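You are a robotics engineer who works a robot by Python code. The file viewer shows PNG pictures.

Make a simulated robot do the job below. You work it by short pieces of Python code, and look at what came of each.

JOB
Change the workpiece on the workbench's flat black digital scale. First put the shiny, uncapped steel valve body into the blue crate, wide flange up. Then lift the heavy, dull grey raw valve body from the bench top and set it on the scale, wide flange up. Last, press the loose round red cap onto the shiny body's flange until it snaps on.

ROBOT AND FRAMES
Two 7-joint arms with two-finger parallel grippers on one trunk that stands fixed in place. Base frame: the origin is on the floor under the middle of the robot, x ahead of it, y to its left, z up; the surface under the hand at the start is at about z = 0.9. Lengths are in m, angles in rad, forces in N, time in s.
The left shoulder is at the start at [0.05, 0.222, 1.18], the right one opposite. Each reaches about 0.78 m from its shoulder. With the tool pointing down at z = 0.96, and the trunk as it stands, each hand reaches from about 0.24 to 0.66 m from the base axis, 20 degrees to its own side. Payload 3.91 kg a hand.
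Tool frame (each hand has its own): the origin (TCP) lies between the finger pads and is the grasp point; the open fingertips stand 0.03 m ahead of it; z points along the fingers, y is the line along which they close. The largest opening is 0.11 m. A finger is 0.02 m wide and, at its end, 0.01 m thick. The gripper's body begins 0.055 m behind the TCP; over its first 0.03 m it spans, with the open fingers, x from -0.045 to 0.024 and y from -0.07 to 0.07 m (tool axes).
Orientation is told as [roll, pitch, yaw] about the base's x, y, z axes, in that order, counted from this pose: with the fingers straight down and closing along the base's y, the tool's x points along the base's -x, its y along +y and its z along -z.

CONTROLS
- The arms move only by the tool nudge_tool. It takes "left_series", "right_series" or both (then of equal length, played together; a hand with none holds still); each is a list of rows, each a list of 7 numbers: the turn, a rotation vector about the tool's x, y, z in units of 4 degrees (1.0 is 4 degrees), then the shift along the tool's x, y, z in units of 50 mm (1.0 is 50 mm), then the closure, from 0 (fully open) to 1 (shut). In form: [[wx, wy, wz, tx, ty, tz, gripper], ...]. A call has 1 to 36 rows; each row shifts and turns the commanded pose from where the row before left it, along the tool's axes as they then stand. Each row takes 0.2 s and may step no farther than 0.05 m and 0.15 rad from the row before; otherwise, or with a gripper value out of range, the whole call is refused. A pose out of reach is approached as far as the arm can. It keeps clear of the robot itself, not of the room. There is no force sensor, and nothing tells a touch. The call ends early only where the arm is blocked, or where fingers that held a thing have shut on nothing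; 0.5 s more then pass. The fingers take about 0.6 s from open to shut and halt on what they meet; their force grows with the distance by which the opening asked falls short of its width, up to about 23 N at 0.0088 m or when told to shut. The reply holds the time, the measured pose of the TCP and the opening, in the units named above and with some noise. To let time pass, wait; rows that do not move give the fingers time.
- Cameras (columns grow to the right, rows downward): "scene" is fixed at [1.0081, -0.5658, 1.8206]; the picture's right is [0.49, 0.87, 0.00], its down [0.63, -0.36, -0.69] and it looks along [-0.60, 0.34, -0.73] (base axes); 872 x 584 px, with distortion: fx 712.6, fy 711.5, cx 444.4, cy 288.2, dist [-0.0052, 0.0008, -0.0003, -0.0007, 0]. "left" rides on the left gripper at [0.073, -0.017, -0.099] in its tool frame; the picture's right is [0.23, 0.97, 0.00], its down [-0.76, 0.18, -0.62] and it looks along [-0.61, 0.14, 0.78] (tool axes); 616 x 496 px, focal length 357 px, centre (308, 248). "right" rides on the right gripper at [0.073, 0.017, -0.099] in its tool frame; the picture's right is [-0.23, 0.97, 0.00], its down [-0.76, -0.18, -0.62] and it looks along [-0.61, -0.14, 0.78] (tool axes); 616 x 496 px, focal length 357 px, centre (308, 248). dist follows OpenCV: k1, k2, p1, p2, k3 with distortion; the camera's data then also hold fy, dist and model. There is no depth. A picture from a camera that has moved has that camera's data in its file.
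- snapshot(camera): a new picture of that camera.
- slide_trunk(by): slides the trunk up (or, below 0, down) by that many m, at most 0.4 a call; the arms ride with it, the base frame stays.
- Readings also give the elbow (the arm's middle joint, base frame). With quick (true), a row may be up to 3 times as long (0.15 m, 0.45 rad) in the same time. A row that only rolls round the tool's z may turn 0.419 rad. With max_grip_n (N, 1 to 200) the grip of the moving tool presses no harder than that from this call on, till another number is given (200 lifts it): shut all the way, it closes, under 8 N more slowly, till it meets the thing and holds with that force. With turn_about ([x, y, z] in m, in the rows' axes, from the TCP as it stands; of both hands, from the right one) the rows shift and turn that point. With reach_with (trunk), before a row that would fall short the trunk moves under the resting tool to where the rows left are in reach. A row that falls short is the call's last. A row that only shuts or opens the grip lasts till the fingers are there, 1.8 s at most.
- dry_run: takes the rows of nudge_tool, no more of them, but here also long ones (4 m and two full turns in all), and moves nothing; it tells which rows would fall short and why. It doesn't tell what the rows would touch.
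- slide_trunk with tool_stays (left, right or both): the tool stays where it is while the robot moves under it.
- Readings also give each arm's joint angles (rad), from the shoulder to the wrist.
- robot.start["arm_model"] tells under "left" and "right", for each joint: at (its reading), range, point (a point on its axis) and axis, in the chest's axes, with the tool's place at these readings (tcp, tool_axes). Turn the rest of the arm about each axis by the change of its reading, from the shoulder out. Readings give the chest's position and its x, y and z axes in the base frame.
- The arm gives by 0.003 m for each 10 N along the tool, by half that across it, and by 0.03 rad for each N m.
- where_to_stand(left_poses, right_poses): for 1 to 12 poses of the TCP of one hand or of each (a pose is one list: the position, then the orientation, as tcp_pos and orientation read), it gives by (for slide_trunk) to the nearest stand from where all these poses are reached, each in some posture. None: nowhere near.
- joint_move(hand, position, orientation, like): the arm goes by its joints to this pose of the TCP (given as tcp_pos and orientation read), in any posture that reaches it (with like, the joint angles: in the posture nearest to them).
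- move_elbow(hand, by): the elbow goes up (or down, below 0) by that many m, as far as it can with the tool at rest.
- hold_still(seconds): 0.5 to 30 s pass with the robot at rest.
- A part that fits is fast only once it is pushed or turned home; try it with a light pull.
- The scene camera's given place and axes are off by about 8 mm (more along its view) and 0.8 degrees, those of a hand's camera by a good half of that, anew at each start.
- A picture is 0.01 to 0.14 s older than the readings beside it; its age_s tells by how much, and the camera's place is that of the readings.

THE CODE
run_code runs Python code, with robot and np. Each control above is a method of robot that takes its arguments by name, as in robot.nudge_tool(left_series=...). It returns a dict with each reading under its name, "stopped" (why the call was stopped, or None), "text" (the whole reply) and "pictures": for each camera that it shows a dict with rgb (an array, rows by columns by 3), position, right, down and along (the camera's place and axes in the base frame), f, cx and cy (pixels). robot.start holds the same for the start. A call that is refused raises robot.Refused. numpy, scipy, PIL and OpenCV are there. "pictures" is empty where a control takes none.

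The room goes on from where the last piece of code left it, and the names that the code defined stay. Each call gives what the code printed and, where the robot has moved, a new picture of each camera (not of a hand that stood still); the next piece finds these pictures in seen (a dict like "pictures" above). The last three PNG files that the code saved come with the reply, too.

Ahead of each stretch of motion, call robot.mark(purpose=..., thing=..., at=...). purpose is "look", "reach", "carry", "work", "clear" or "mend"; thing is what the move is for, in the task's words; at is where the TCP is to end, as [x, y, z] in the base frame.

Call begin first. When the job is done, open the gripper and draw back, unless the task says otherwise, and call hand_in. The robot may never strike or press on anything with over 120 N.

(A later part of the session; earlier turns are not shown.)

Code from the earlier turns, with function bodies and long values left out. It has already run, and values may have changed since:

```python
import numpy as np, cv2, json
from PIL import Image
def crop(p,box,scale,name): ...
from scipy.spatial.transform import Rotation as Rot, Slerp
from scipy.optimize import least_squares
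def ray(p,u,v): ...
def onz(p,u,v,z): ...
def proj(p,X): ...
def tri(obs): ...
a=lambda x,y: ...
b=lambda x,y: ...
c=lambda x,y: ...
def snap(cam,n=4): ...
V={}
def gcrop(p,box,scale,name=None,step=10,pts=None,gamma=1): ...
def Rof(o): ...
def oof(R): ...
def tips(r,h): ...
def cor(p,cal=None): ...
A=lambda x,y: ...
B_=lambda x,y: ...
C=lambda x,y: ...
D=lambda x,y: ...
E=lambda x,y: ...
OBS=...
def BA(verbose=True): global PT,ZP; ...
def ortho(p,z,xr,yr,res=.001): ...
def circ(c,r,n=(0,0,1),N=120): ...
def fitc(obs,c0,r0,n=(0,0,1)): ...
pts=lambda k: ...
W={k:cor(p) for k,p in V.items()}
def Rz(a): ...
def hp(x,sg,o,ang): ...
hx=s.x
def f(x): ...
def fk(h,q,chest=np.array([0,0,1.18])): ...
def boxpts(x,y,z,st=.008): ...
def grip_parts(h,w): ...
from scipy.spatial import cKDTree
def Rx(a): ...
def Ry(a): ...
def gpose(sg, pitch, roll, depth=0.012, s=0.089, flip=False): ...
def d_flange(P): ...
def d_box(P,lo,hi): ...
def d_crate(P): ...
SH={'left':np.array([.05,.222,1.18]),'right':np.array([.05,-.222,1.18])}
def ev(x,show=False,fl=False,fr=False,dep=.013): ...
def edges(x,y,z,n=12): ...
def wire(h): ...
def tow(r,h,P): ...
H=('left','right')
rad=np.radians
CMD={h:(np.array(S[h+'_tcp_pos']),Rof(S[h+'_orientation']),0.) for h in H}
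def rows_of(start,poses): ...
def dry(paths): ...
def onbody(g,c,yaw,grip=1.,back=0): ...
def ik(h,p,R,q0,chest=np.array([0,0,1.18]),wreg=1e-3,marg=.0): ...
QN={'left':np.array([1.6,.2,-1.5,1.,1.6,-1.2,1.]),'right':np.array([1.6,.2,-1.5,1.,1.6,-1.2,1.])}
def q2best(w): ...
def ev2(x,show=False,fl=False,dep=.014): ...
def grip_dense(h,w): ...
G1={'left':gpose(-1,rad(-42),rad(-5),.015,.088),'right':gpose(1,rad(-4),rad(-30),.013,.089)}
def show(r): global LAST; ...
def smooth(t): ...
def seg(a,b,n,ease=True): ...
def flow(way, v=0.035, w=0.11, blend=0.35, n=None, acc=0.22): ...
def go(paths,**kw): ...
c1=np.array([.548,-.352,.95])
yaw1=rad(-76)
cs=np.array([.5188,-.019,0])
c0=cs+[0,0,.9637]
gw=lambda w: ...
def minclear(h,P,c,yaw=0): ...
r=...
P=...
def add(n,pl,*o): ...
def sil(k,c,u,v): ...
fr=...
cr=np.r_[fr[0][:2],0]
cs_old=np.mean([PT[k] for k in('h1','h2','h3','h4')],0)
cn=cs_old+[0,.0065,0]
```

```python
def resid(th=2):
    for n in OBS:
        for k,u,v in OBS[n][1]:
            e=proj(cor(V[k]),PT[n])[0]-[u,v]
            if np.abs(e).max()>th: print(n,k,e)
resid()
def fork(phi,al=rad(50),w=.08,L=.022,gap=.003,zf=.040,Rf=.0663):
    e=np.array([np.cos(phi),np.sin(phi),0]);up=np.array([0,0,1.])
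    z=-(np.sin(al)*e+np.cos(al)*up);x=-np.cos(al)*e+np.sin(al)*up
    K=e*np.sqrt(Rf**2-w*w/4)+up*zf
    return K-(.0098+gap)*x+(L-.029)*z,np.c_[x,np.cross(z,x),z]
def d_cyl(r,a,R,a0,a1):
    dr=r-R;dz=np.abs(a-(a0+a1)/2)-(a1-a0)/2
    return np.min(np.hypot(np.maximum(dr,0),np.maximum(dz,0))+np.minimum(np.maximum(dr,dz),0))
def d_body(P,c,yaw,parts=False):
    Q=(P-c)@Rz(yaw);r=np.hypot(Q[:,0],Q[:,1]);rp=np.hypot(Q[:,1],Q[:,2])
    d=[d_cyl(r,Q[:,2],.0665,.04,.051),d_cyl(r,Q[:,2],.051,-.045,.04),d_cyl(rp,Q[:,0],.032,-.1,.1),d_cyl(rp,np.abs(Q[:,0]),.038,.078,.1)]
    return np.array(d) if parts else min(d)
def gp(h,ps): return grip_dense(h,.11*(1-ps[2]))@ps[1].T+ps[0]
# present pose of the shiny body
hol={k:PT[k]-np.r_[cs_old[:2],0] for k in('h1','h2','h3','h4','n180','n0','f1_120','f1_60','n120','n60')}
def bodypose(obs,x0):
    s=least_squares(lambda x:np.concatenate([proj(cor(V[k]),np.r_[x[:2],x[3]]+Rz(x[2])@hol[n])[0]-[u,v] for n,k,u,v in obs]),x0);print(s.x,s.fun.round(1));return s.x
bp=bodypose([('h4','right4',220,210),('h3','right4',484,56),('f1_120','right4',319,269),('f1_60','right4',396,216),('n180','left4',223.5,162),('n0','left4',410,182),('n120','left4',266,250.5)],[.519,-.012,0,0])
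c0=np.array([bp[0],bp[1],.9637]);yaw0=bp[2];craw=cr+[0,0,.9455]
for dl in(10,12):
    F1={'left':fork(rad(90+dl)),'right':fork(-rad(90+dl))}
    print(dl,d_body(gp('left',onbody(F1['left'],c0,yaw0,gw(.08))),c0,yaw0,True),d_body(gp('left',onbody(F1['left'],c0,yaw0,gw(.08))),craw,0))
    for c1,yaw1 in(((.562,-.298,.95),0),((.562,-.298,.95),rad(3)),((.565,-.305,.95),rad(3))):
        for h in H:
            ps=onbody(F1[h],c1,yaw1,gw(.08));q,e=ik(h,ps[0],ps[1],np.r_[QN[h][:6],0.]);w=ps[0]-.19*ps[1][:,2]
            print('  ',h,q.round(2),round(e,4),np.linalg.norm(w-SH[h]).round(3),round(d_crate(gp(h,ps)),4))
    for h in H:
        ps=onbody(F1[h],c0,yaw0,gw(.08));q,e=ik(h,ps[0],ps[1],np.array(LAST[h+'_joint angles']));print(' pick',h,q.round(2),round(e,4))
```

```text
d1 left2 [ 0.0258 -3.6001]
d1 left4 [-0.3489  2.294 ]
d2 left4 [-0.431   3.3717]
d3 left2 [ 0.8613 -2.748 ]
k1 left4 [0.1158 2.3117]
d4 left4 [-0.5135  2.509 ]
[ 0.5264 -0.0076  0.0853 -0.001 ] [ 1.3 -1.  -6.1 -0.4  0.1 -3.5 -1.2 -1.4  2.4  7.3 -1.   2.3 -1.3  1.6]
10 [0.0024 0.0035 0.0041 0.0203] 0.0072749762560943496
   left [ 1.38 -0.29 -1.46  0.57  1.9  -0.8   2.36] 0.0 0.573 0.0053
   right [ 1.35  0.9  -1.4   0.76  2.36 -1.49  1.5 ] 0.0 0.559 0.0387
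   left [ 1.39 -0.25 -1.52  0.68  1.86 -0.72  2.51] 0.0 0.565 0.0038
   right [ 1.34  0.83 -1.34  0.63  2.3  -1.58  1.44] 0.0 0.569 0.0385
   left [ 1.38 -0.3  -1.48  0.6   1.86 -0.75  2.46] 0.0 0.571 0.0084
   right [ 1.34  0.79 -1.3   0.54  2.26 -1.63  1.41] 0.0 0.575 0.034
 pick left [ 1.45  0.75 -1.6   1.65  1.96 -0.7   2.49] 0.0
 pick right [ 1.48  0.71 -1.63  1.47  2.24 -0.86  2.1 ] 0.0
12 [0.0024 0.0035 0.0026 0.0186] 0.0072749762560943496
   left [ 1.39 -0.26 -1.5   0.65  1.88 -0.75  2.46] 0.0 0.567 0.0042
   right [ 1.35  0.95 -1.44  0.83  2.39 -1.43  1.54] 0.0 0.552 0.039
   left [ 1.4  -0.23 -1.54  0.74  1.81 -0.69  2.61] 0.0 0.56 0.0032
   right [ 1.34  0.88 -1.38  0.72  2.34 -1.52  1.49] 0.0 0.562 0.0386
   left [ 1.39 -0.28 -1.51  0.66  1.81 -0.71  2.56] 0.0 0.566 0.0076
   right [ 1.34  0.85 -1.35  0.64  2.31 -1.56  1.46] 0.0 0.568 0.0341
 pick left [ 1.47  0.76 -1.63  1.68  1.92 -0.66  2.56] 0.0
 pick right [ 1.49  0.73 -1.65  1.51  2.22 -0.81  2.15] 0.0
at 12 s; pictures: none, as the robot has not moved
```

```python
for n in OBS: OBS[n][1][:]=[o for o in OBS[n][1] if o[0] not in('left4','right4')]
BA(False);resid(1.5)
cs_old=np.mean([PT[k] for k in('h1','h2','h3','h4')],0);print(cs_old,PT['n180'],PT['n0'])
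hol={k:PT[k]-np.r_[cs_old[:2],0] for k in hol}
AL=rad(48);DL=12
F1={'left':fork(rad(90+DL),AL),'right':fork(-rad(90+DL),AL)}
def backoff(ps,d,g): return (ps[0]-d*ps[1][:,2],ps[1],g)
def mid(a,b,t,p=None):
    return (a[0]+(b[0]-a[0])*t if p is None else np.array(p),Slerp([0,1],Rot.from_matrix([a[1],b[1]]))(t).as_matrix(),a[2]+(b[2]-a[2])*t)
PRE={h:onbody(F1[h],c0+[0,0,.004],yaw0,gw(.08),.045) for h in H}
O={'left':backoff(CMD['left'],0,gw(.09)),'right':backoff(CMD['right'],0,gw(.084))}
wl=[O['left'],mid(O['left'],PRE['left'],.05,O['left'][0]+[-.008,.002,.035]),mid(O['left'],PRE['left'],.55,c0+[-.07,.07,.11]),PRE['left']]
wr=[O['right'],backoff(O['right'],.04,gw(.084)),mid(O['right'],PRE['right'],.5,c0+[.05,-.08,.125]),PRE['right']]
PL=flow(wl,v=.025,w=.12);PR=flow(wr,v=.025,w=.12);n=max(len(PL),len(PR));PL=flow(wl,v=.025,w=.12,n=n);PR=flow(wr,v=.025,w=.12,n=n)
def report(P,bodies):
    for h in P:
        G=[gp(h,ps) for ps in P[h]]
        for c,y in bodies: print(h,'body',[int(1000*d_body(g,c,y)) for g in G])
        print(h,'crate',min(d_crate(g) for g in G),'minz',min(g[:,2].min() for g in G))
    if len(P)==2: print('gg',min(cKDTree(gp('left',a)).query(gp('right',b))[0].min() for a,b in zip(P['left'],P['right'])))
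    print(len(P[h]),dry(P)['text'])
report({'left':PL,'right':PR},[(c0,yaw0),(craw,0)])
c1=np.array([.56,-.306,.9505]);yaw1=rad(3)
P={h:(PL if h=='left' else PR)[1::2]+[onbody(F1[h],c0,yaw0,.3)]+[onbody(F1[h],np.r_[(c0+(c1-c0)*t)[:2],1.055],yaw0+(yaw1-yaw0)*t,.3) for t in np.linspace(0,1,7)]+[onbody(F1[h],c1,yaw1,.3),onbody(F1[h],c1,yaw1,.3,.05)] for h in H}
print(dry(P)['text'])
```

```text
cost 24.35936173335883 182 max 2.408196716581951 {'scene': array([-0.0069,  0.0206,  0.0196,  0.0046,  0.0047,  0.0017]), 'left': array([-0.0034, -0.0086, -0.0043,  0.001 , -0.0022, -0.0051]), 'right': array([ 0.0103, -0.0012,  0.003 ,  0.001 , -0.0001,  0.0007])} [0.0096 0.0268] {'b': np.float64(0.9025613272138054), 'cf': np.float64(0.9060903655609133), 'cr': np.float64(0.977456051936072), 'fl': np.float64(1.016453754680109), 'sc': np.float64(0.9209096213649008)} sd z [0.0011 0.0016 0.0015 0.0011 0.0009]
h4 left0 [ 0.1907 -1.6857]
[ 0.5189 -0.0197  1.0165] [ 0.4255 -0.0578  0.9646] [0.424  0.0185 0.9642]
left body [6, 7, 12, 18, 20, 17, 15, 15, 18, 23, 29, 35, 41, 44, 41, 35, 29, 23, 18, 16, 14, 14, 14, 14, 15, 16]
left body [98, 98, 99, 101, 97, 92, 86, 82, 78, 75, 73, 71, 70, 70, 70, 69, 69, 69, 67, 60, 52, 46, 41, 38, 35, 35]
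left crate 0.11593979247214777 minz 0.9654135700700844
right body [0, 3, 6, 7, 12, 19, 19, 15, 14, 13, 17, 22, 28, 33, 31, 27, 23, 20, 18, 17, 16, 15, 15, 15, 16, 16]
right body [113, 115, 119, 125, 133, 140, 147, 154, 162, 170, 178, 186, 195, 201, 202, 202, 202, 202, 203, 202, 201, 200, 199, 199, 199, 199]
right crate 0.06568738091912939 minz 0.9458777453386685
gg 0.07848104227949261
26 every row is in reach
every row is in reach
at 12 s; pictures: scene
```

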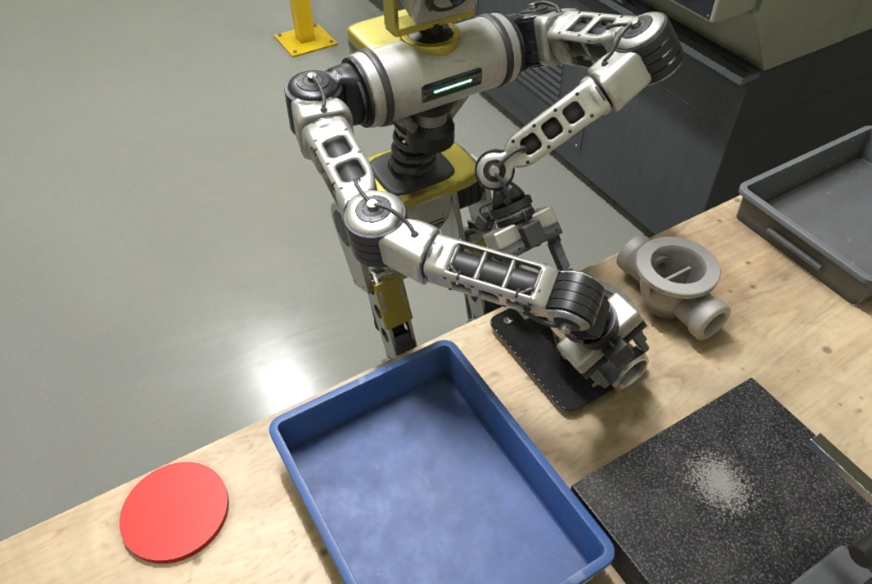

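```python
O['right']=backoff(CMD['right'],0,gw(.09));wr[0]=O['right'];wr[1]=backoff(O['right'],.04,gw(.09))
PL=[O['left']]+flow(wl,v=.025,w=.12,n=24);PR=[O['right']]+flow(wr,v=.025,w=.12,n=24)
print(max(np.linalg.norm(r[:3])*rad(4) for h,P in(('left',PL),('right',PR)) for r in rows_of(CMD[h],P)))
robot.mark(purpose='mend',thing='shiny steel valve body',at=PRE['right'][0].tolist())
r=go({'left':PL,'right':PR})
```

```text
0.12732505841139272
stopped: None t 17.9 chest [-0.0006, -0.0003, 1.1793]
left [0.4966, 0.087, 1.033] w 0.0809 err [-0.0008 -0.0012  0.    ] [0.001 0.002 0.   ] q [1.566, 0.857, -1.627, 1.749, 1.976, -0.759, 2.566] elb [0.2602, 0.4349, 1.1768]
right [0.5143, -0.1066, 1.035] w 0.0813 err [0.0003 0.0003 0.002 ] [-0.002 -0.004  0.004] q [1.442, 0.806, -1.44, 1.539, 2.1, -1.005, 2.239] elb [0.268, -0.4227, 1.1542]
["left joints allow a turn about the tool's z of: [5.585, -1.047]", "right joints allow a turn about the tool's z of: [1.222, -5.236]"]
at 18 s; pictures: scene, right, left
```

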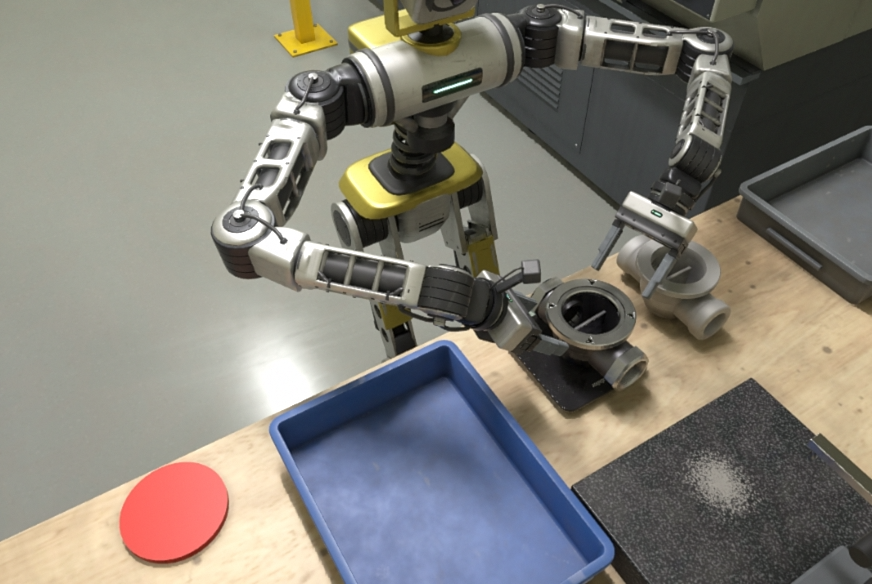

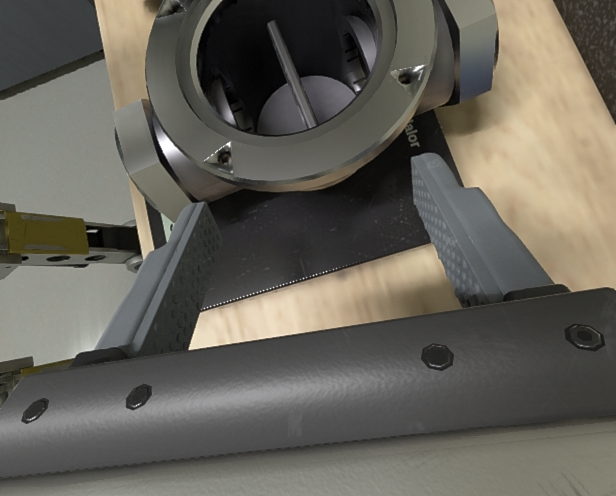

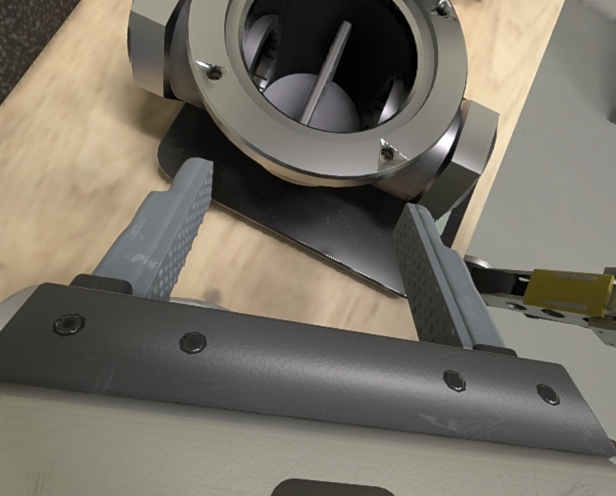

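```python
V['left5']=snap('left');V['right5']=snap('right');V['scene5']=snap('scene');R5=LAST
def bodywire(c,yaw):
    b=np.r_[c[:2],c[2]-.9637]
    return np.vstack([[b+Rz(yaw)@hol[n] for n in hol],circ(c+[0,0,.0515],.0663,N=48),circ(c+[0,0,.04],.0663,N=48)])
P=bodywire(c0,yaw0)
gcrop(V['left5'],(110,0,520,240),3,'a.png',20,pts=proj(cor(V['left5']),P),gamma=.8)
gcrop(V['right5'],(100,0,510,240),3,'b.png',20,pts=proj(cor(V['right5']),P),gamma=.8)
gcrop(V['scene5'],(500,230,690,400),5.5,'c.png',10,pts=proj(cor(V['scene5']),np.vstack([P,tips(R5,'left'),tips(R5,'right')])),gamma=.8)
```

```text
at 18 s; pictures: a.png, b.png, c.png
```

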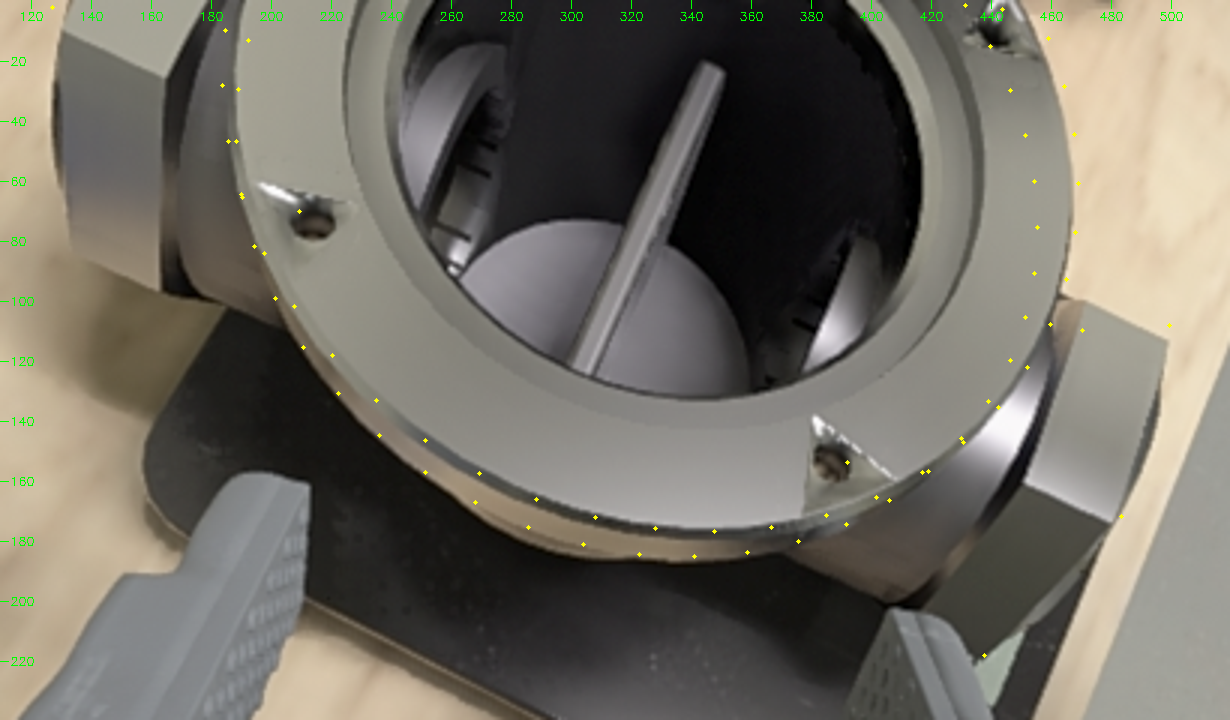

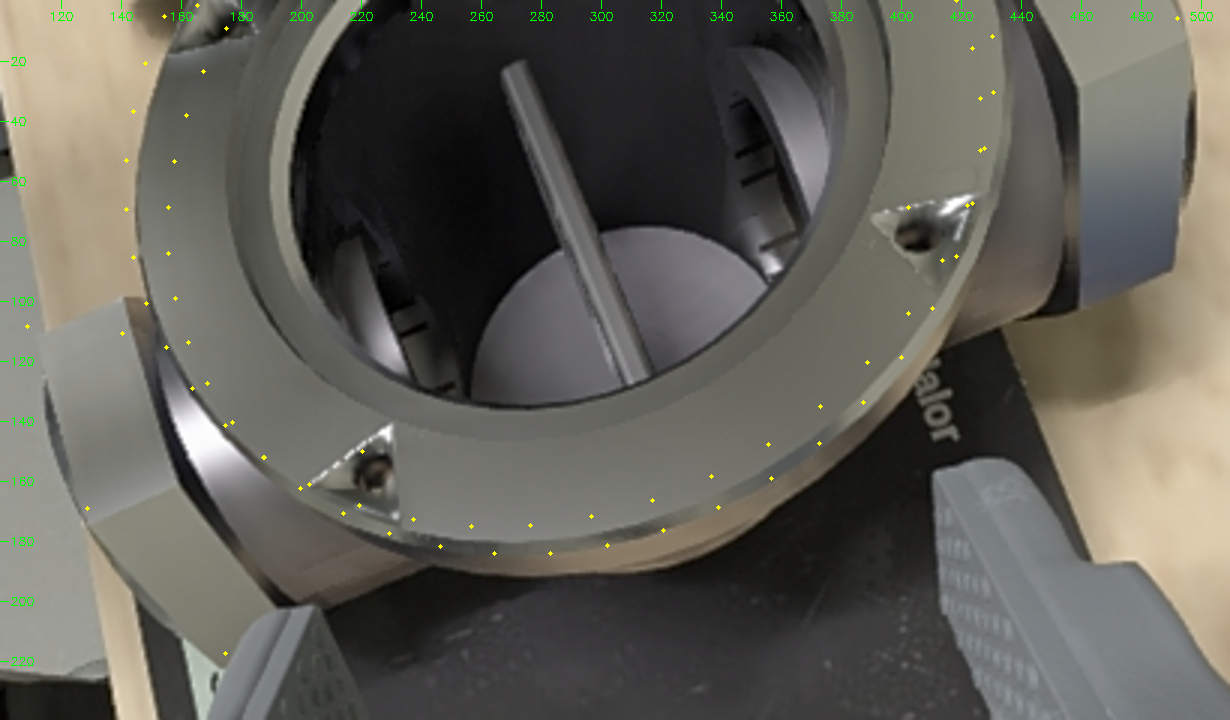

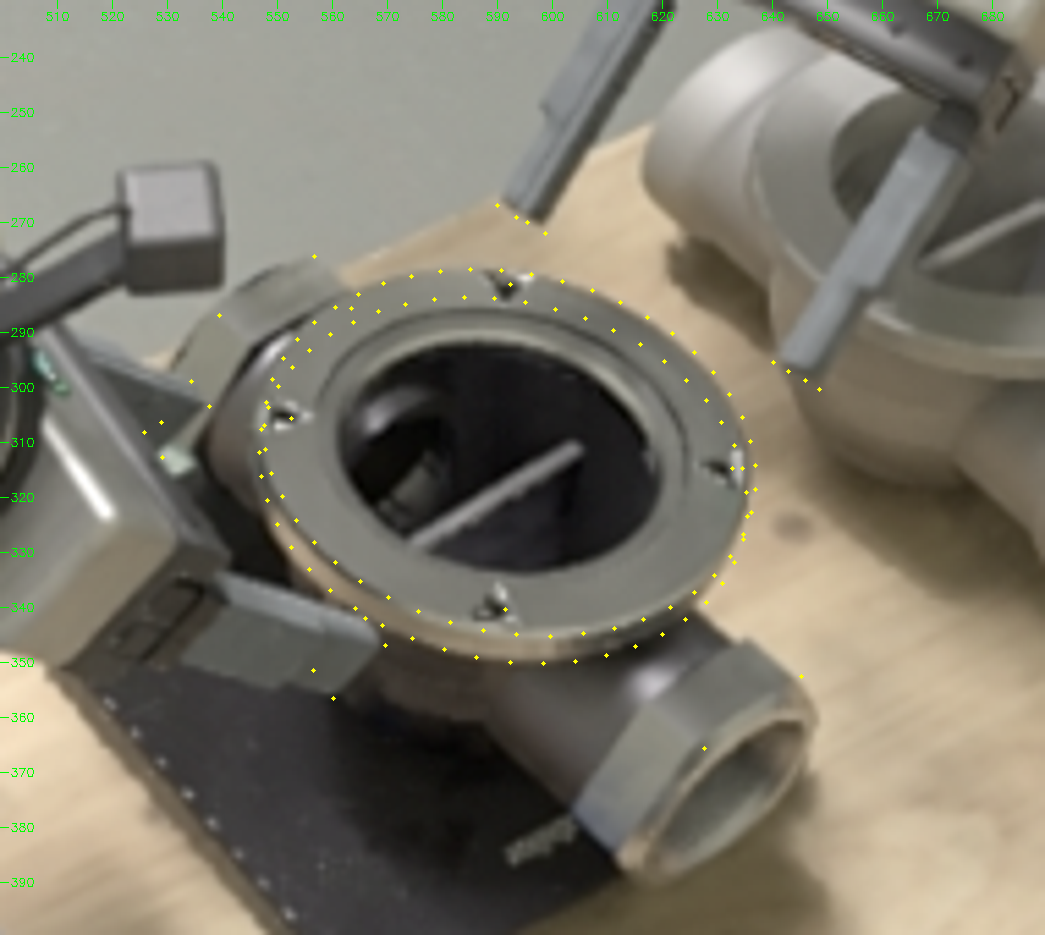

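```python
add('H1','fl',('left5',440,9),('right5',224,156.5),('scene5',551,305));add('H2','fl',('left5',386.5,154),('scene5',592,281.5))
add('H3','fl',('left5',214,72.5),('scene5',631,314.5));add('H4','fl',('right5',406,77.5),('scene5',589.5,340))
add('N1_120','ht',('left5',499,113),('right5',130,175));add('N1_60','ht',('left5',480,174.5),('right5',113,111))
add('N0_120','ht',('left5',471,100),('right5',160,160.5));add('N0_60','ht',('left5',451,160),('right5',141,98))
add('F0_60','ht',('left5',164,25.5),('scene5',635.5,346));add('F0_120','ht',('right5',460,28),('scene5',618.5,356));add('F0_180',None,('right5',460,102),('scene5',604,376.5))
for n in('n120','n60','f0_120','f0_60','f1_120','f1_60'): OBS[n]=('ht',OBS[n][1])
BA(False);resid(1.5)
for n in OBS:
    if n[0] in 'HNFn': print(n,PT[n])
cH=np.mean([PT[k] for k in('H1','H2','H3','H4')],0);d=(PT['F0_60']+PT['F0_120']-PT['N0_60']-PT['N0_120']);print(cH,np.arctan2(d[1],d[0]))
print(fitc([('left5',188,35),('left5',467,70),('left5',460,22),('left5',345,179),('left5',250,149),('right5',144.5,70),('right5',155,17),('right5',437,35),('right5',270,184),('right5',370,151)],cH,.066))
fr=fitc([A(627,200),A(962,245),A(780,107),A(830,340),B_(691,625),B_(1049,600),B_(890,474),B_(850,753)],[.518,.2,1.0],.068);print('raw flange',fr)
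```

```text
cost 41.96112418288442 244 max 3.303944210579013 {'scene': array([-0.0068,  0.0207,  0.0191,  0.0048,  0.0071,  0.0012]), 'left': array([-0.0061, -0.008 , -0.0056,  0.0009, -0.0045, -0.0041]), 'right': array([ 0.0068, -0.0005,  0.0027,  0.0006, -0.0021,  0.0021])} [0.0098 0.0294] {'b': np.float64(0.9003533559291588), 'cf': np.float64(0.9037557626744029), 'cr': np.float64(0.9747366346833467), 'fl': np.float64(1.0136964854934272), 'ht': np.float64(0.9952230328612867), 'sc': np.float64(0.9188361980792729)} sd z [0.0007 0.0013 0.0012 0.0005 0.0003 0.0006]
h4 left0 [ 0.8847 -2.3128]
F0_120 scene5 [-0.5994  1.853 ]
n180 [ 0.4259 -0.0578  0.9627]
n0 [0.4245 0.0184 0.9622]
n120 [ 0.425  -0.0389  0.9955]
n60 [ 0.4232 -0.0006  0.9952]
H1 [ 0.4892 -0.0536  1.0133]
H2 [0.4828 0.0293 1.0138]
H3 [0.5646 0.035  1.0138]
H4 [ 0.5717 -0.0477  1.0138]
N1_120 [ 0.4333 -0.0356  0.995 ]
N1_60 [0.4305 0.003  0.9953]
N0_120 [ 0.4507 -0.0337  0.9951]
N0_60 [0.4478 0.004  0.9954]
F0_60 [0.6031 0.0158 0.995 ]
F0_120 [ 0.6077 -0.0217  0.9953]
F0_180 [ 0.6083 -0.042   0.9645]
[ 0.5271 -0.0093  1.0137] 0.07602894892039085
(array([ 0.5268, -0.0095,  1.0123,  0.0666]), np.float64(2.8307412950587048))
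raw flange (array([0.5099, 0.1904, 0.9934, 0.0668]), np.float64(0.5299820308748775))
at 18 s; pictures: none, as the robot has not moved
```

```python
c0=np.array([.527,-.0094,.9625]);yaw0=.076;craw=np.array([.5097,.1904,.9445])
def sync(*hs):
    for h in hs or H: CMD[h]=(np.array(LAST[h+'_tcp_pos']),CMD[h][1],CMD[h][2])
sync()
P={h:flow([CMD[h],onbody(F1[h],c0,yaw0,gw(.08),.029),onbody(F1[h],c0,yaw0,gw(.08))],n=8) for h in H}
report(P,[(c0,yaw0),(craw,0)])
robot.mark(purpose='reach',thing='shiny steel valve body',at=P['right'][-1][0].tolist())
r=go(P)
```

```text
left body [15, 10, 6, 2, 2, 2, 2, 2]
left body [36, 35, 32, 26, 21, 16, 11, 10]
left crate 0.20685010129753778 minz 0.9701662940328618
right body [13, 9, 6, 2, 2, 2, 2, 2]
right body [199, 195, 190, 185, 179, 173, 168, 166]
right crate 0.04933053880902529 minz 0.9701662940328618
gg 0.052874143175410386
8 every row is in reach
stopped: None t 19.9 chest [-0.0005, -0.0003, 1.1798]
left [0.5087, 0.055, 0.9965] w 0.0809 err [ 0.0005  0.0005 -0.0012] [ 0.001  0.002 -0.002] q [1.499, 0.74, -1.653, 1.663, 1.929, -0.688, 2.562] elb [0.2835, 0.4119, 1.1587]
right [0.5173, -0.0766, 0.9957] w 0.0813 err [-0.0008 -0.0012 -0.002 ] [0.004 0.002 0.005] q [1.4, 0.728, -1.504, 1.513, 2.072, -0.895, 2.244] elb [0.2803, -0.408, 1.1425]
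["left joints allow a turn about the tool's z of: [5.585, -1.047]", "right joints allow a turn about the tool's z of: [1.222, -5.236]"]
at 20 s; pictures: scene, right, left
```

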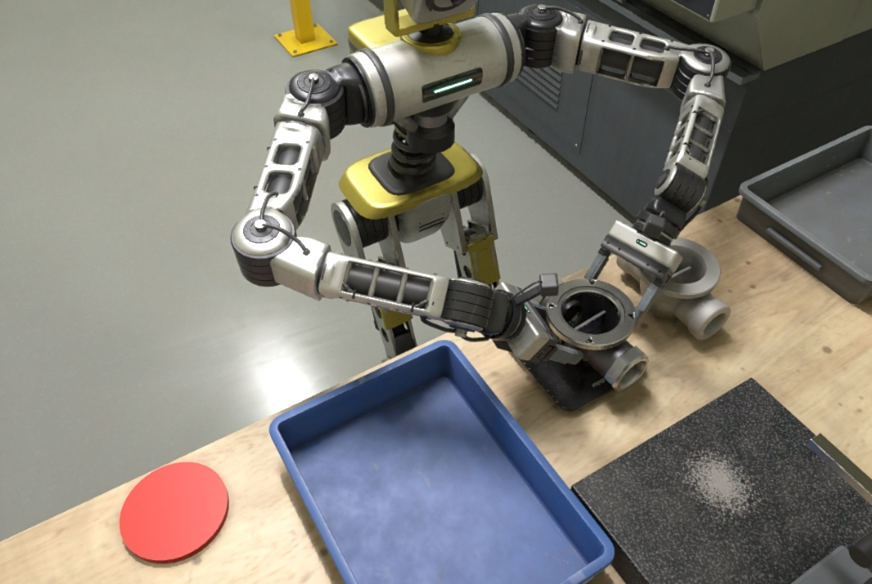

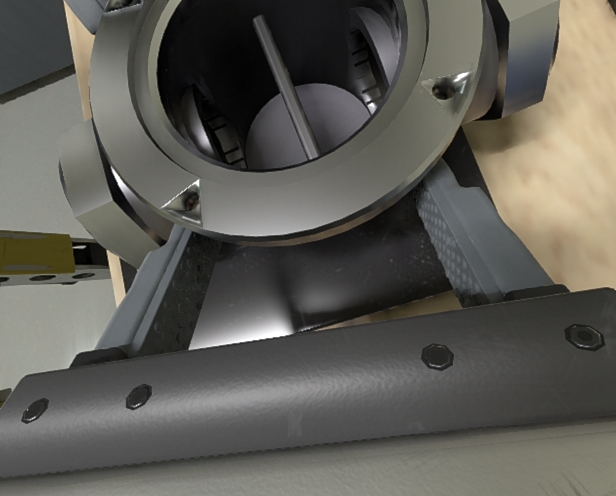

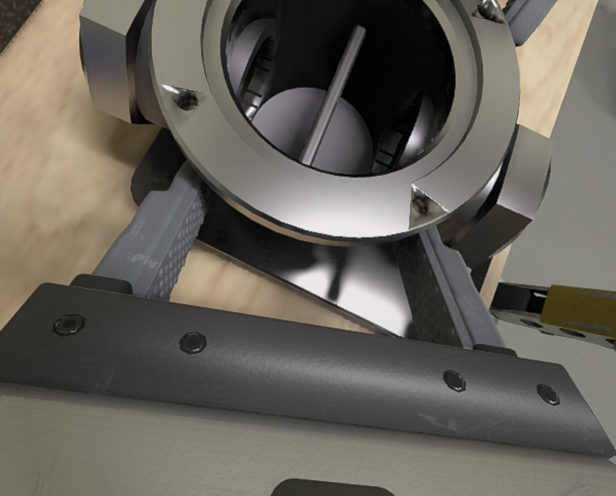

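```python
V['left6']=snap('left',2);V['right6']=snap('right',2);R6=LAST
FL={'left':fork(rad(90+DL),AL,gap=-.003,L=.023),'right':fork(-rad(90+DL),AL,gap=-.004,L=.023)}
g8=gw(.08)
P={h:flow([CMD[h],onbody(FL[h],c0,yaw0,g8),onbody(FL[h],c0+[0,0,.02],yaw0,g8)],n=8) for h in H}
robot.mark(purpose='carry',thing='shiny steel valve body',at=onbody(FL['right'],c1,yaw1)[0].tolist())
r=go(P)
```

```text
stopped: None t 21.7 chest [0.003, -0.0, 1.1788]
left [0.5104, 0.0545, 1.009] w 0.0808 err [ 0.0008  0.0045 -0.0125] [0.019 0.026 0.01 ] q [1.559, 0.731, -1.679, 1.67, 1.943, -0.716, 2.616] elb [0.2847, 0.4051, 1.1745]
right [0.5202, -0.0734, 1.0085] w 0.0812 err [ 0.0013 -0.0033 -0.0137] [-0.02   0.021 -0.001] q [1.442, 0.716, -1.504, 1.515, 2.059, -0.934, 2.304] elb [0.2863, -0.4015, 1.1497]
["left joints allow a turn about the tool's z of: [5.585, -0.873]", "right joints allow a turn about the tool's z of: [1.047, -5.411]"]
at 22 s; pictures: scene, right, left
```

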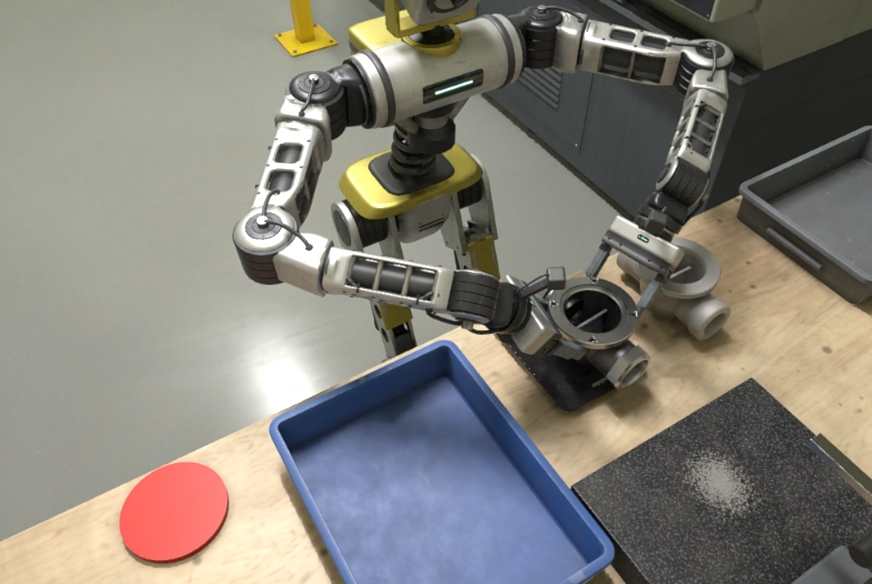

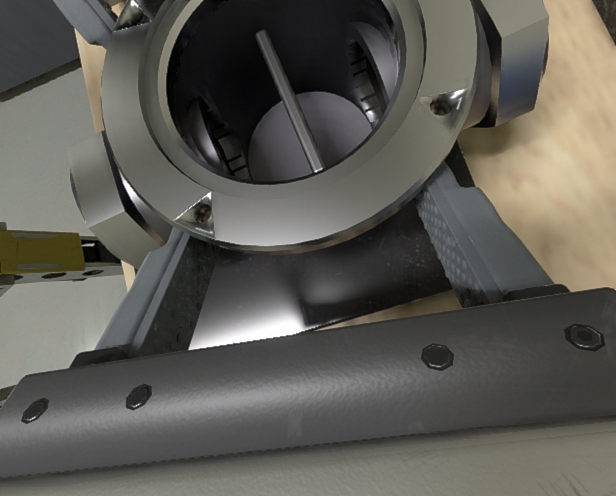

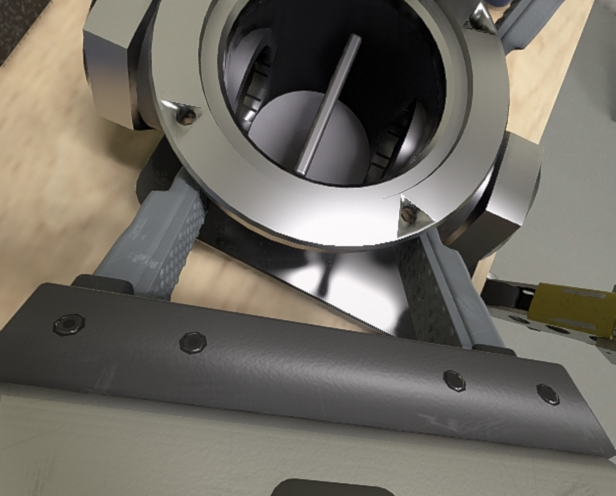

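```python
V['left7']=snap('left',2);V['right7']=snap('right',2);V['scene7']=snap('scene',3);R7=LAST
BM={n:(PT[n]-c0)@Rz(yaw0) for n in PT if n[0] in 'HNF'}
def pose6(obs,c,yaw):
    s=least_squares(lambda x:np.concatenate([proj(cor(V[k]),x[:3]+Rot.from_rotvec(x[3:]).apply(BM[n]))[0]-[u,v] for n,k,u,v in obs]),np.r_[c,0,0,yaw]);print('pose',s.x,'res',np.abs(s.fun).max().round(1));return s.x
def overlap(x,r):
    for h in H:
        T=tow(r,h,np.array([[.0098,s*r[h+'_grip_width']/2,.029] for s in(-1,1)]));Q=Rot.from_rotvec(x[3:]).inv().apply(T-x[:3]);print(h,'tip r',np.hypot(Q[:,0],Q[:,1]),'z',Q[:,2])
x=pose6([('H3','left6',187,99),('H2','left6',421,204),('N1_120','left6',552,141),('N1_60','left6',531,222),('H1','right6',191,201),('H4','right6',444,90),('N1_60','right6',58,135),('N1_120','right6',75,216)],c0,yaw0);overlap(x,R6)
x=pose6([('H3','left7',186,115),('H2','left7',408,213),('N1_120','left7',541,147),('N1_60','left7',518,225),('H1','right7',203,213),('H4','right7',441,103),('N1_60','right7',69,147),('N1_120','right7',87,228)],c0,yaw0);overlap(x,R7)
i1=gcrop(V['scene5'],(520,260,660,400),4.5,gamma=.7);i2=gcrop(V['scene7'],(520,260,660,400),4.5,gamma=.7);Image.fromarray(np.hstack([i1,i2])).save('a.png')
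```

```text
pose [ 0.5278 -0.0093  0.9638  0.0091 -0.0083  0.0764] res 2.8
left tip r [0.0561 0.0564] z [0.0197 0.0207]
right tip r [0.0581 0.0557] z [0.0206 0.0199]
pose [ 0.5288 -0.0093  0.9683 -0.0174  0.0149  0.0874] res 2.5
left tip r [0.0558 0.0555] z [0.0284 0.0285]
right tip r [0.0555 0.0548] z [0.027  0.0265]
at 22 s; pictures: a.png
```

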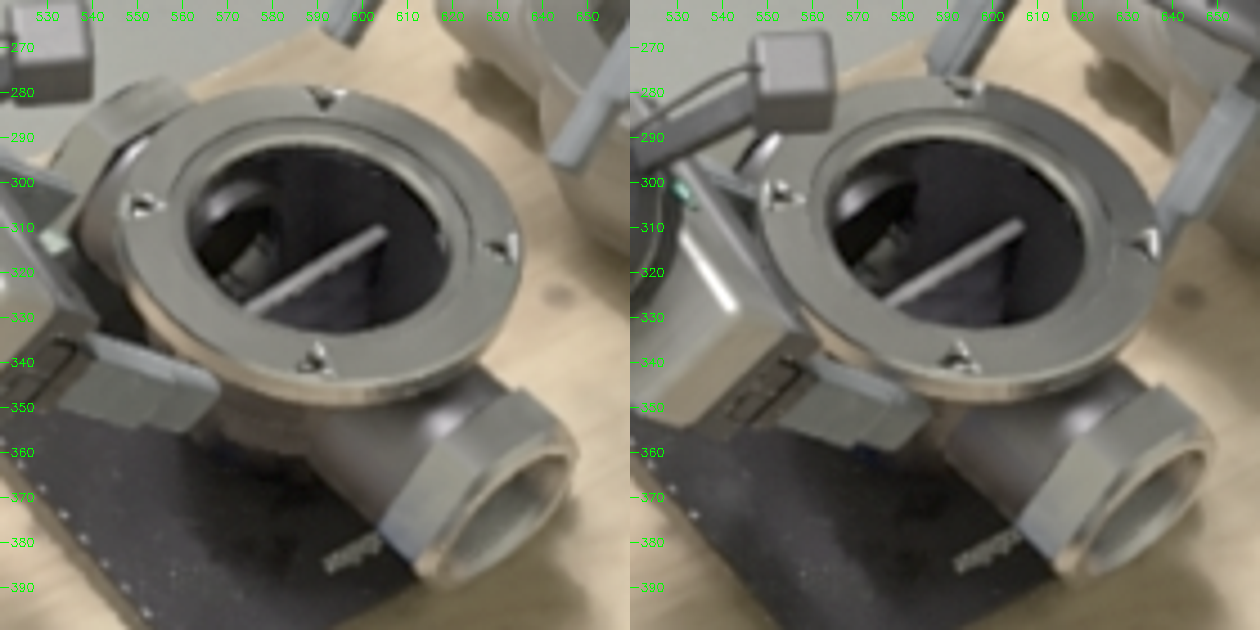

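```python
def form(g,c,yaw,pitch=0,roll=0,grip=g8):
    Q=Rz(yaw)@Ry(pitch)@Rx(roll);return (np.array(c)+Q@g[0],Q@g[1],grip)
def bflow(way,**kw):
    P=flow([(np.array(c,float),Rz(y)@Ry(p)@Rx(r_),0.) for c,y,p,r_ in way],**kw);return P
def hands(B,F,grip=g8): return {h:[(c+Q@F[h][0],Q@F[h][1],grip) for c,Q,_ in B] for h in H}
FL={'left':fork(rad(90+DL),AL,gap=-.0035,L=.0235),'right':fork(-rad(90+DL),AL,gap=-.0045,L=.0235)}
B=bflow([(c0+[0,0,.02],yaw0,0,0),((.527,-.025,1.05),yaw0,-.015,0),((.53,-.11,1.07),yaw0,-.02,0)],v=.012)
P=hands(B,FL);t=dry(P)['text'];print(len(B),t)
if t.startswith('every'): r=go(P)
```

```text
17 every row is in reach
stopped: None t 25.5 chest [0.0022, -0.0012, 1.1801]
left [0.513, -0.0455, 1.0943] w 0.0807 err [ 0.001   0.0059 -0.0144] [0.029 0.022 0.007] q [1.754, 0.45, -1.667, 1.559, 1.916, -0.763, 2.88] elb [0.3205, 0.3333, 1.2261]
right [0.5231, -0.1746, 1.0957] w 0.0817 err [ 0.0019 -0.0046 -0.0138] [-0.018  0.028 -0.004] q [1.56, 0.904, -1.396, 1.461, 2.189, -1.216, 2.197] elb [0.2487, -0.4438, 1.1802]
["left joints allow a turn about the tool's z of: [5.934, -0.698]", "right joints allow a turn about the tool's z of: [0.873, -5.236]"]
at 25 s; pictures: scene, right, left
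```

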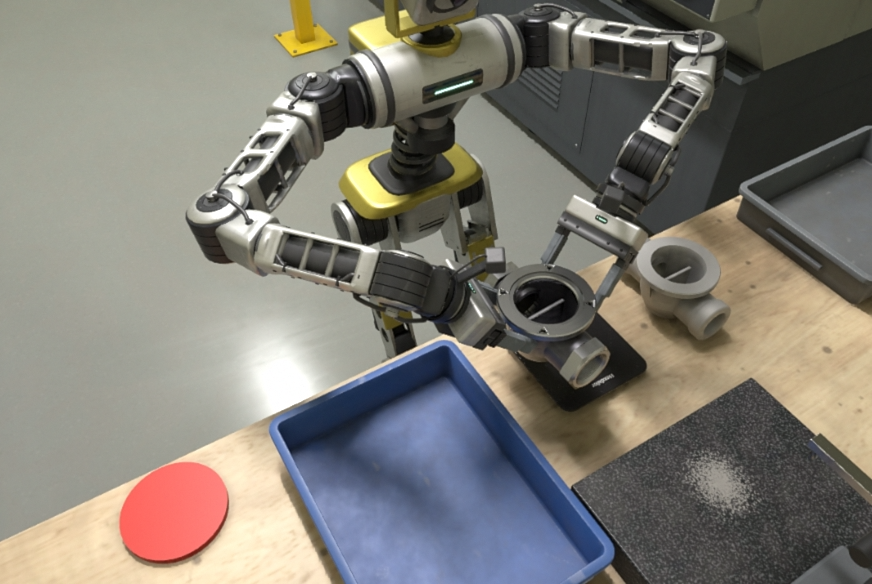

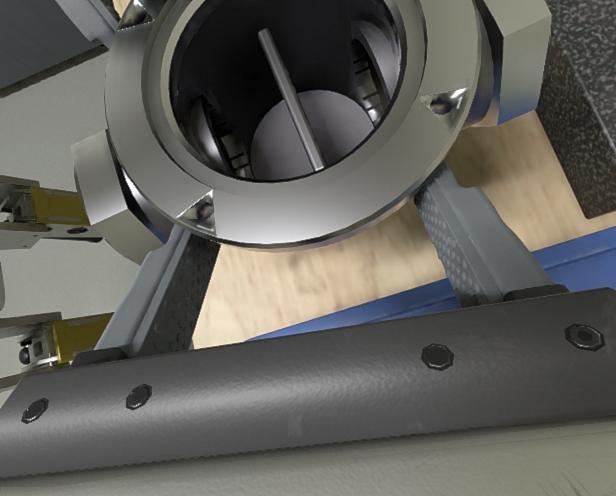

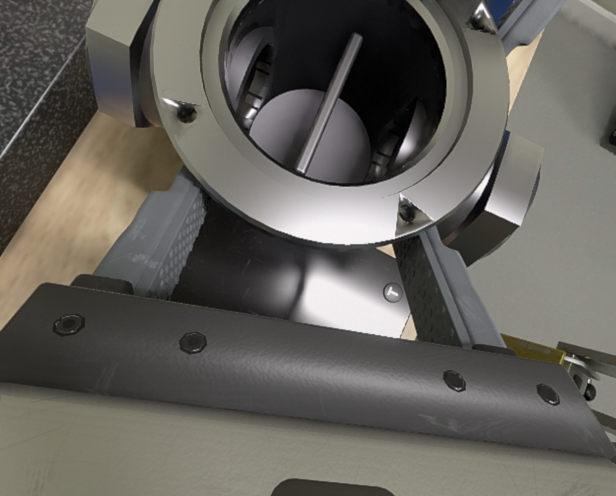

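```python
W={k:cor(p) for k,p in V.items()}
print('crate inner',[onz(W['scene0'],*D(x,y)[1:],.975) for x,y in((510,133),(420,360),(845,240),(980,495))],'floor corner',onz(W['scene0'],*D(690,115)[1:],.9037))
c1=np.array([.559,-.307,.948]);yaw1=.05
print([d_crate(gp(h,onbody(F1[h],c1,yaw1,g8))) for h in H])
B=bflow([((.53,-.11,1.07),yaw0,-.02,0),((.54,-.2,1.072),.03,-.02,0),((.557,-.305,1.07),yaw1,-.022,0),((.558,-.308,1.0),yaw1,-.022,0)],v=.014)
P=hands(B,FL);t=dry(P)['text'];print(len(B),t)
for h in H:
    q=np.array(LAST[h+'_joint angles'])
    for i,ps in enumerate(P[h]):
        q,e=ik(h,ps[0],ps[1],q)
        if i%4==0 or i==len(B)-1: print(h,q.round(2),round(e,4))
if t.startswith('every'): r=go(P)
```

```text
crate inner [array([ 0.4412, -0.3641,  0.975 ]), array([ 0.5684, -0.4903,  0.975 ]), array([ 0.6368, -0.2103,  0.975 ]), array([ 0.8192, -0.2425,  0.975 ])] floor corner [ 0.4502 -0.2189  0.9037]
[np.float64(0.007999100220852541), np.float64(0.03428659015937166)]
25 every row is in reach
left [ 1.76  0.44 -1.65  1.55  1.92 -0.75  2.87] 0.0
left [ 1.75  0.34 -1.64  1.47  1.92 -0.75  2.87] 0.0
left [ 1.74  0.16 -1.63  1.28  1.94 -0.77  2.84] 0.0
left [ 1.72 -0.03 -1.61  1.06  1.95 -0.79  2.81] 0.0
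left [ 1.69 -0.24 -1.59  0.77  1.97 -0.82  2.73] 0.0
left [ 1.6  -0.28 -1.62  0.72  1.96 -0.76  2.68] 0.0
left [ 1.57 -0.29 -1.64  0.71  1.95 -0.73  2.66] 0.0
right [ 1.57  0.91 -1.38  1.47  2.2  -1.21  2.19] 0.0
right [ 1.56  0.95 -1.37  1.43  2.22 -1.25  2.14] 0.0
right [ 1.56  1.   -1.36  1.33  2.25 -1.34  2.04] 0.0
right [ 1.56  1.   -1.35  1.13  2.27 -1.48  1.89] 0.0
right [ 1.57  0.95 -1.35  0.88  2.27 -1.61  1.73] 0.0
right [ 1.48  0.95 -1.36  0.84  2.28 -1.57  1.64] 0.0
right [ 1.44  0.95 -1.36  0.83  2.28 -1.55  1.6 ] 0.0
stopped: None t 30.6 chest [0.0028, -0.0009, 1.1798]
left [0.5449, -0.2441, 1.0247] w 0.0807 err [ 0.0034  0.0048 -0.014 ] [ 0.021  0.016 -0.003] q [1.536, -0.286, -1.606, 0.702, 1.899, -0.763, 2.662] elb [0.3278, 0.1221, 1.1681]
right [0.548, -0.374, 1.025] w 0.0818 err [ 0.0005 -0.0062 -0.0145] [-0.017  0.032 -0.015] q [1.426, 0.941, -1.349, 0.813, 2.257, -1.557, 1.611] elb [0.2402, -0.452, 1.1546]
["left joints allow a turn about the tool's z of: [5.585, -0.349]", "right joints allow a turn about the tool's z of: [1.396, -4.538]"]
at 31 s; pictures: scene, right, left
```

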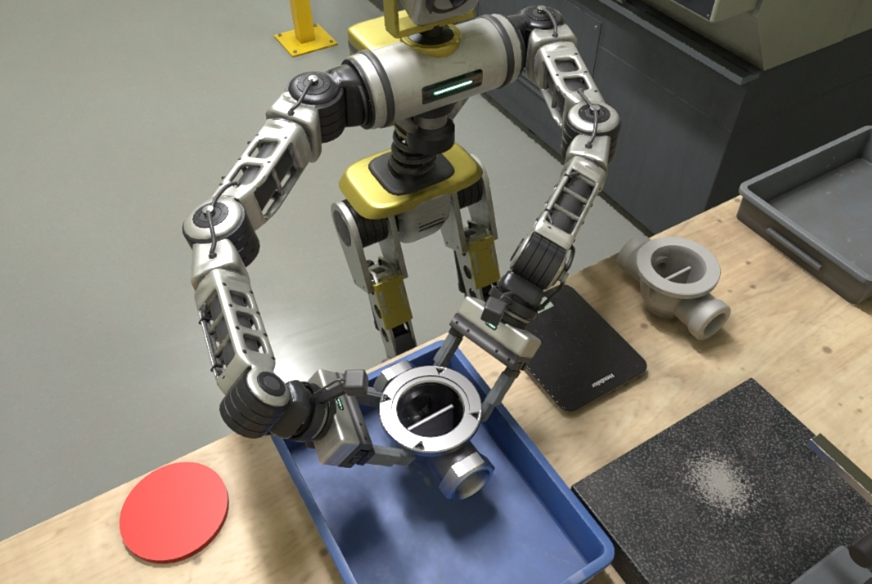

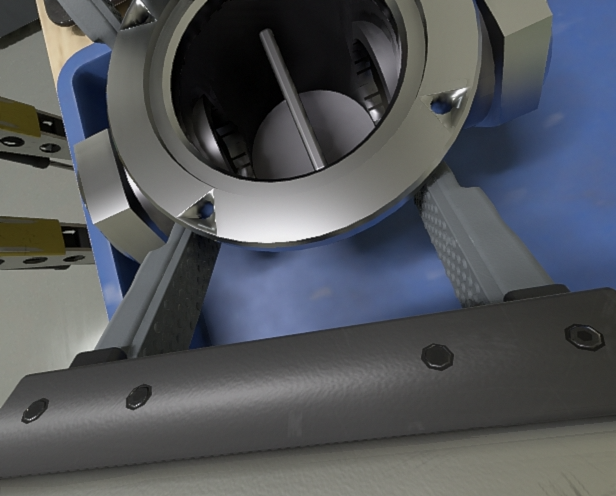

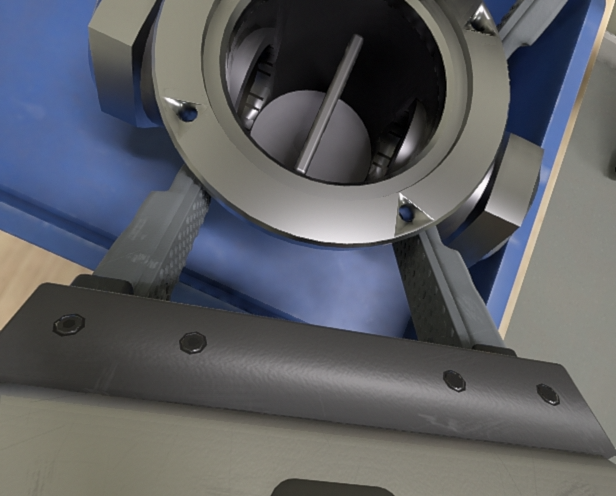

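```python
V['left8']=snap('left',2);V['right8']=snap('right',2);R8=LAST
x=pose6([('H3','left8',188,112),('H2','left8',406,211),('N1_120','left8',543,149),('N1_60','left8',517,226),('H1','right8',206,209),('H4','right8',440,104),('N1_60','right8',73,142),('N1_120','right8',91,222)],c1,yaw1);overlap(x,R8)
c1=np.array([x[0],x[1],.9485]);yaw1=x[5]
assert abs(c1[0]-.56)<.005 and abs(c1[1]+.309)<.005
FR={'left':fork(rad(90+DL),AL,gap=.002),'right':fork(-rad(90+DL),AL,gap=.002)}
P={h:flow([CMD[h],form(FL[h],(.558,-.308,.964),.05,-.022),form(FR[h],c1,.05)],v=.006,blend=.15,n=13) for h in H}
t=dry(P)['text'];print(t)
if t.startswith('every'): r=go(P)
```

```text
pose [ 0.5616 -0.3107  0.9852 -0.0098  0.0019  0.0312] res 2.6
left tip r [0.0577 0.0567] z [0.0278 0.0266]
right tip r [0.0571 0.0534] z [0.0271 0.0265]
every row is in reach
stopped: None t 33.5 chest [-0.0008, -0.0003, 1.179]
left [0.5436, -0.2485, 0.9825] w 0.0789 err [-0.0011 -0.0016 -0.0019] [-0.004 -0.     0.001] q [1.445, -0.318, -1.637, 0.625, 1.946, -0.695, 2.562] elb [0.3231, 0.1121, 1.1433]
right [0.5519, -0.3766, 0.982] w 0.0793 err [ 0.0008 -0.0008 -0.0024] [ 0.003 -0.005  0.   ] q [1.333, 0.871, -1.328, 0.674, 2.271, -1.552, 1.473] elb [0.2531, -0.4358, 1.1354]
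["left joints allow a turn about the tool's z of: [5.585, -0.524]", "right joints allow a turn about the tool's z of: [1.571, -4.538]"]
at 34 s; pictures: scene, right, left
```

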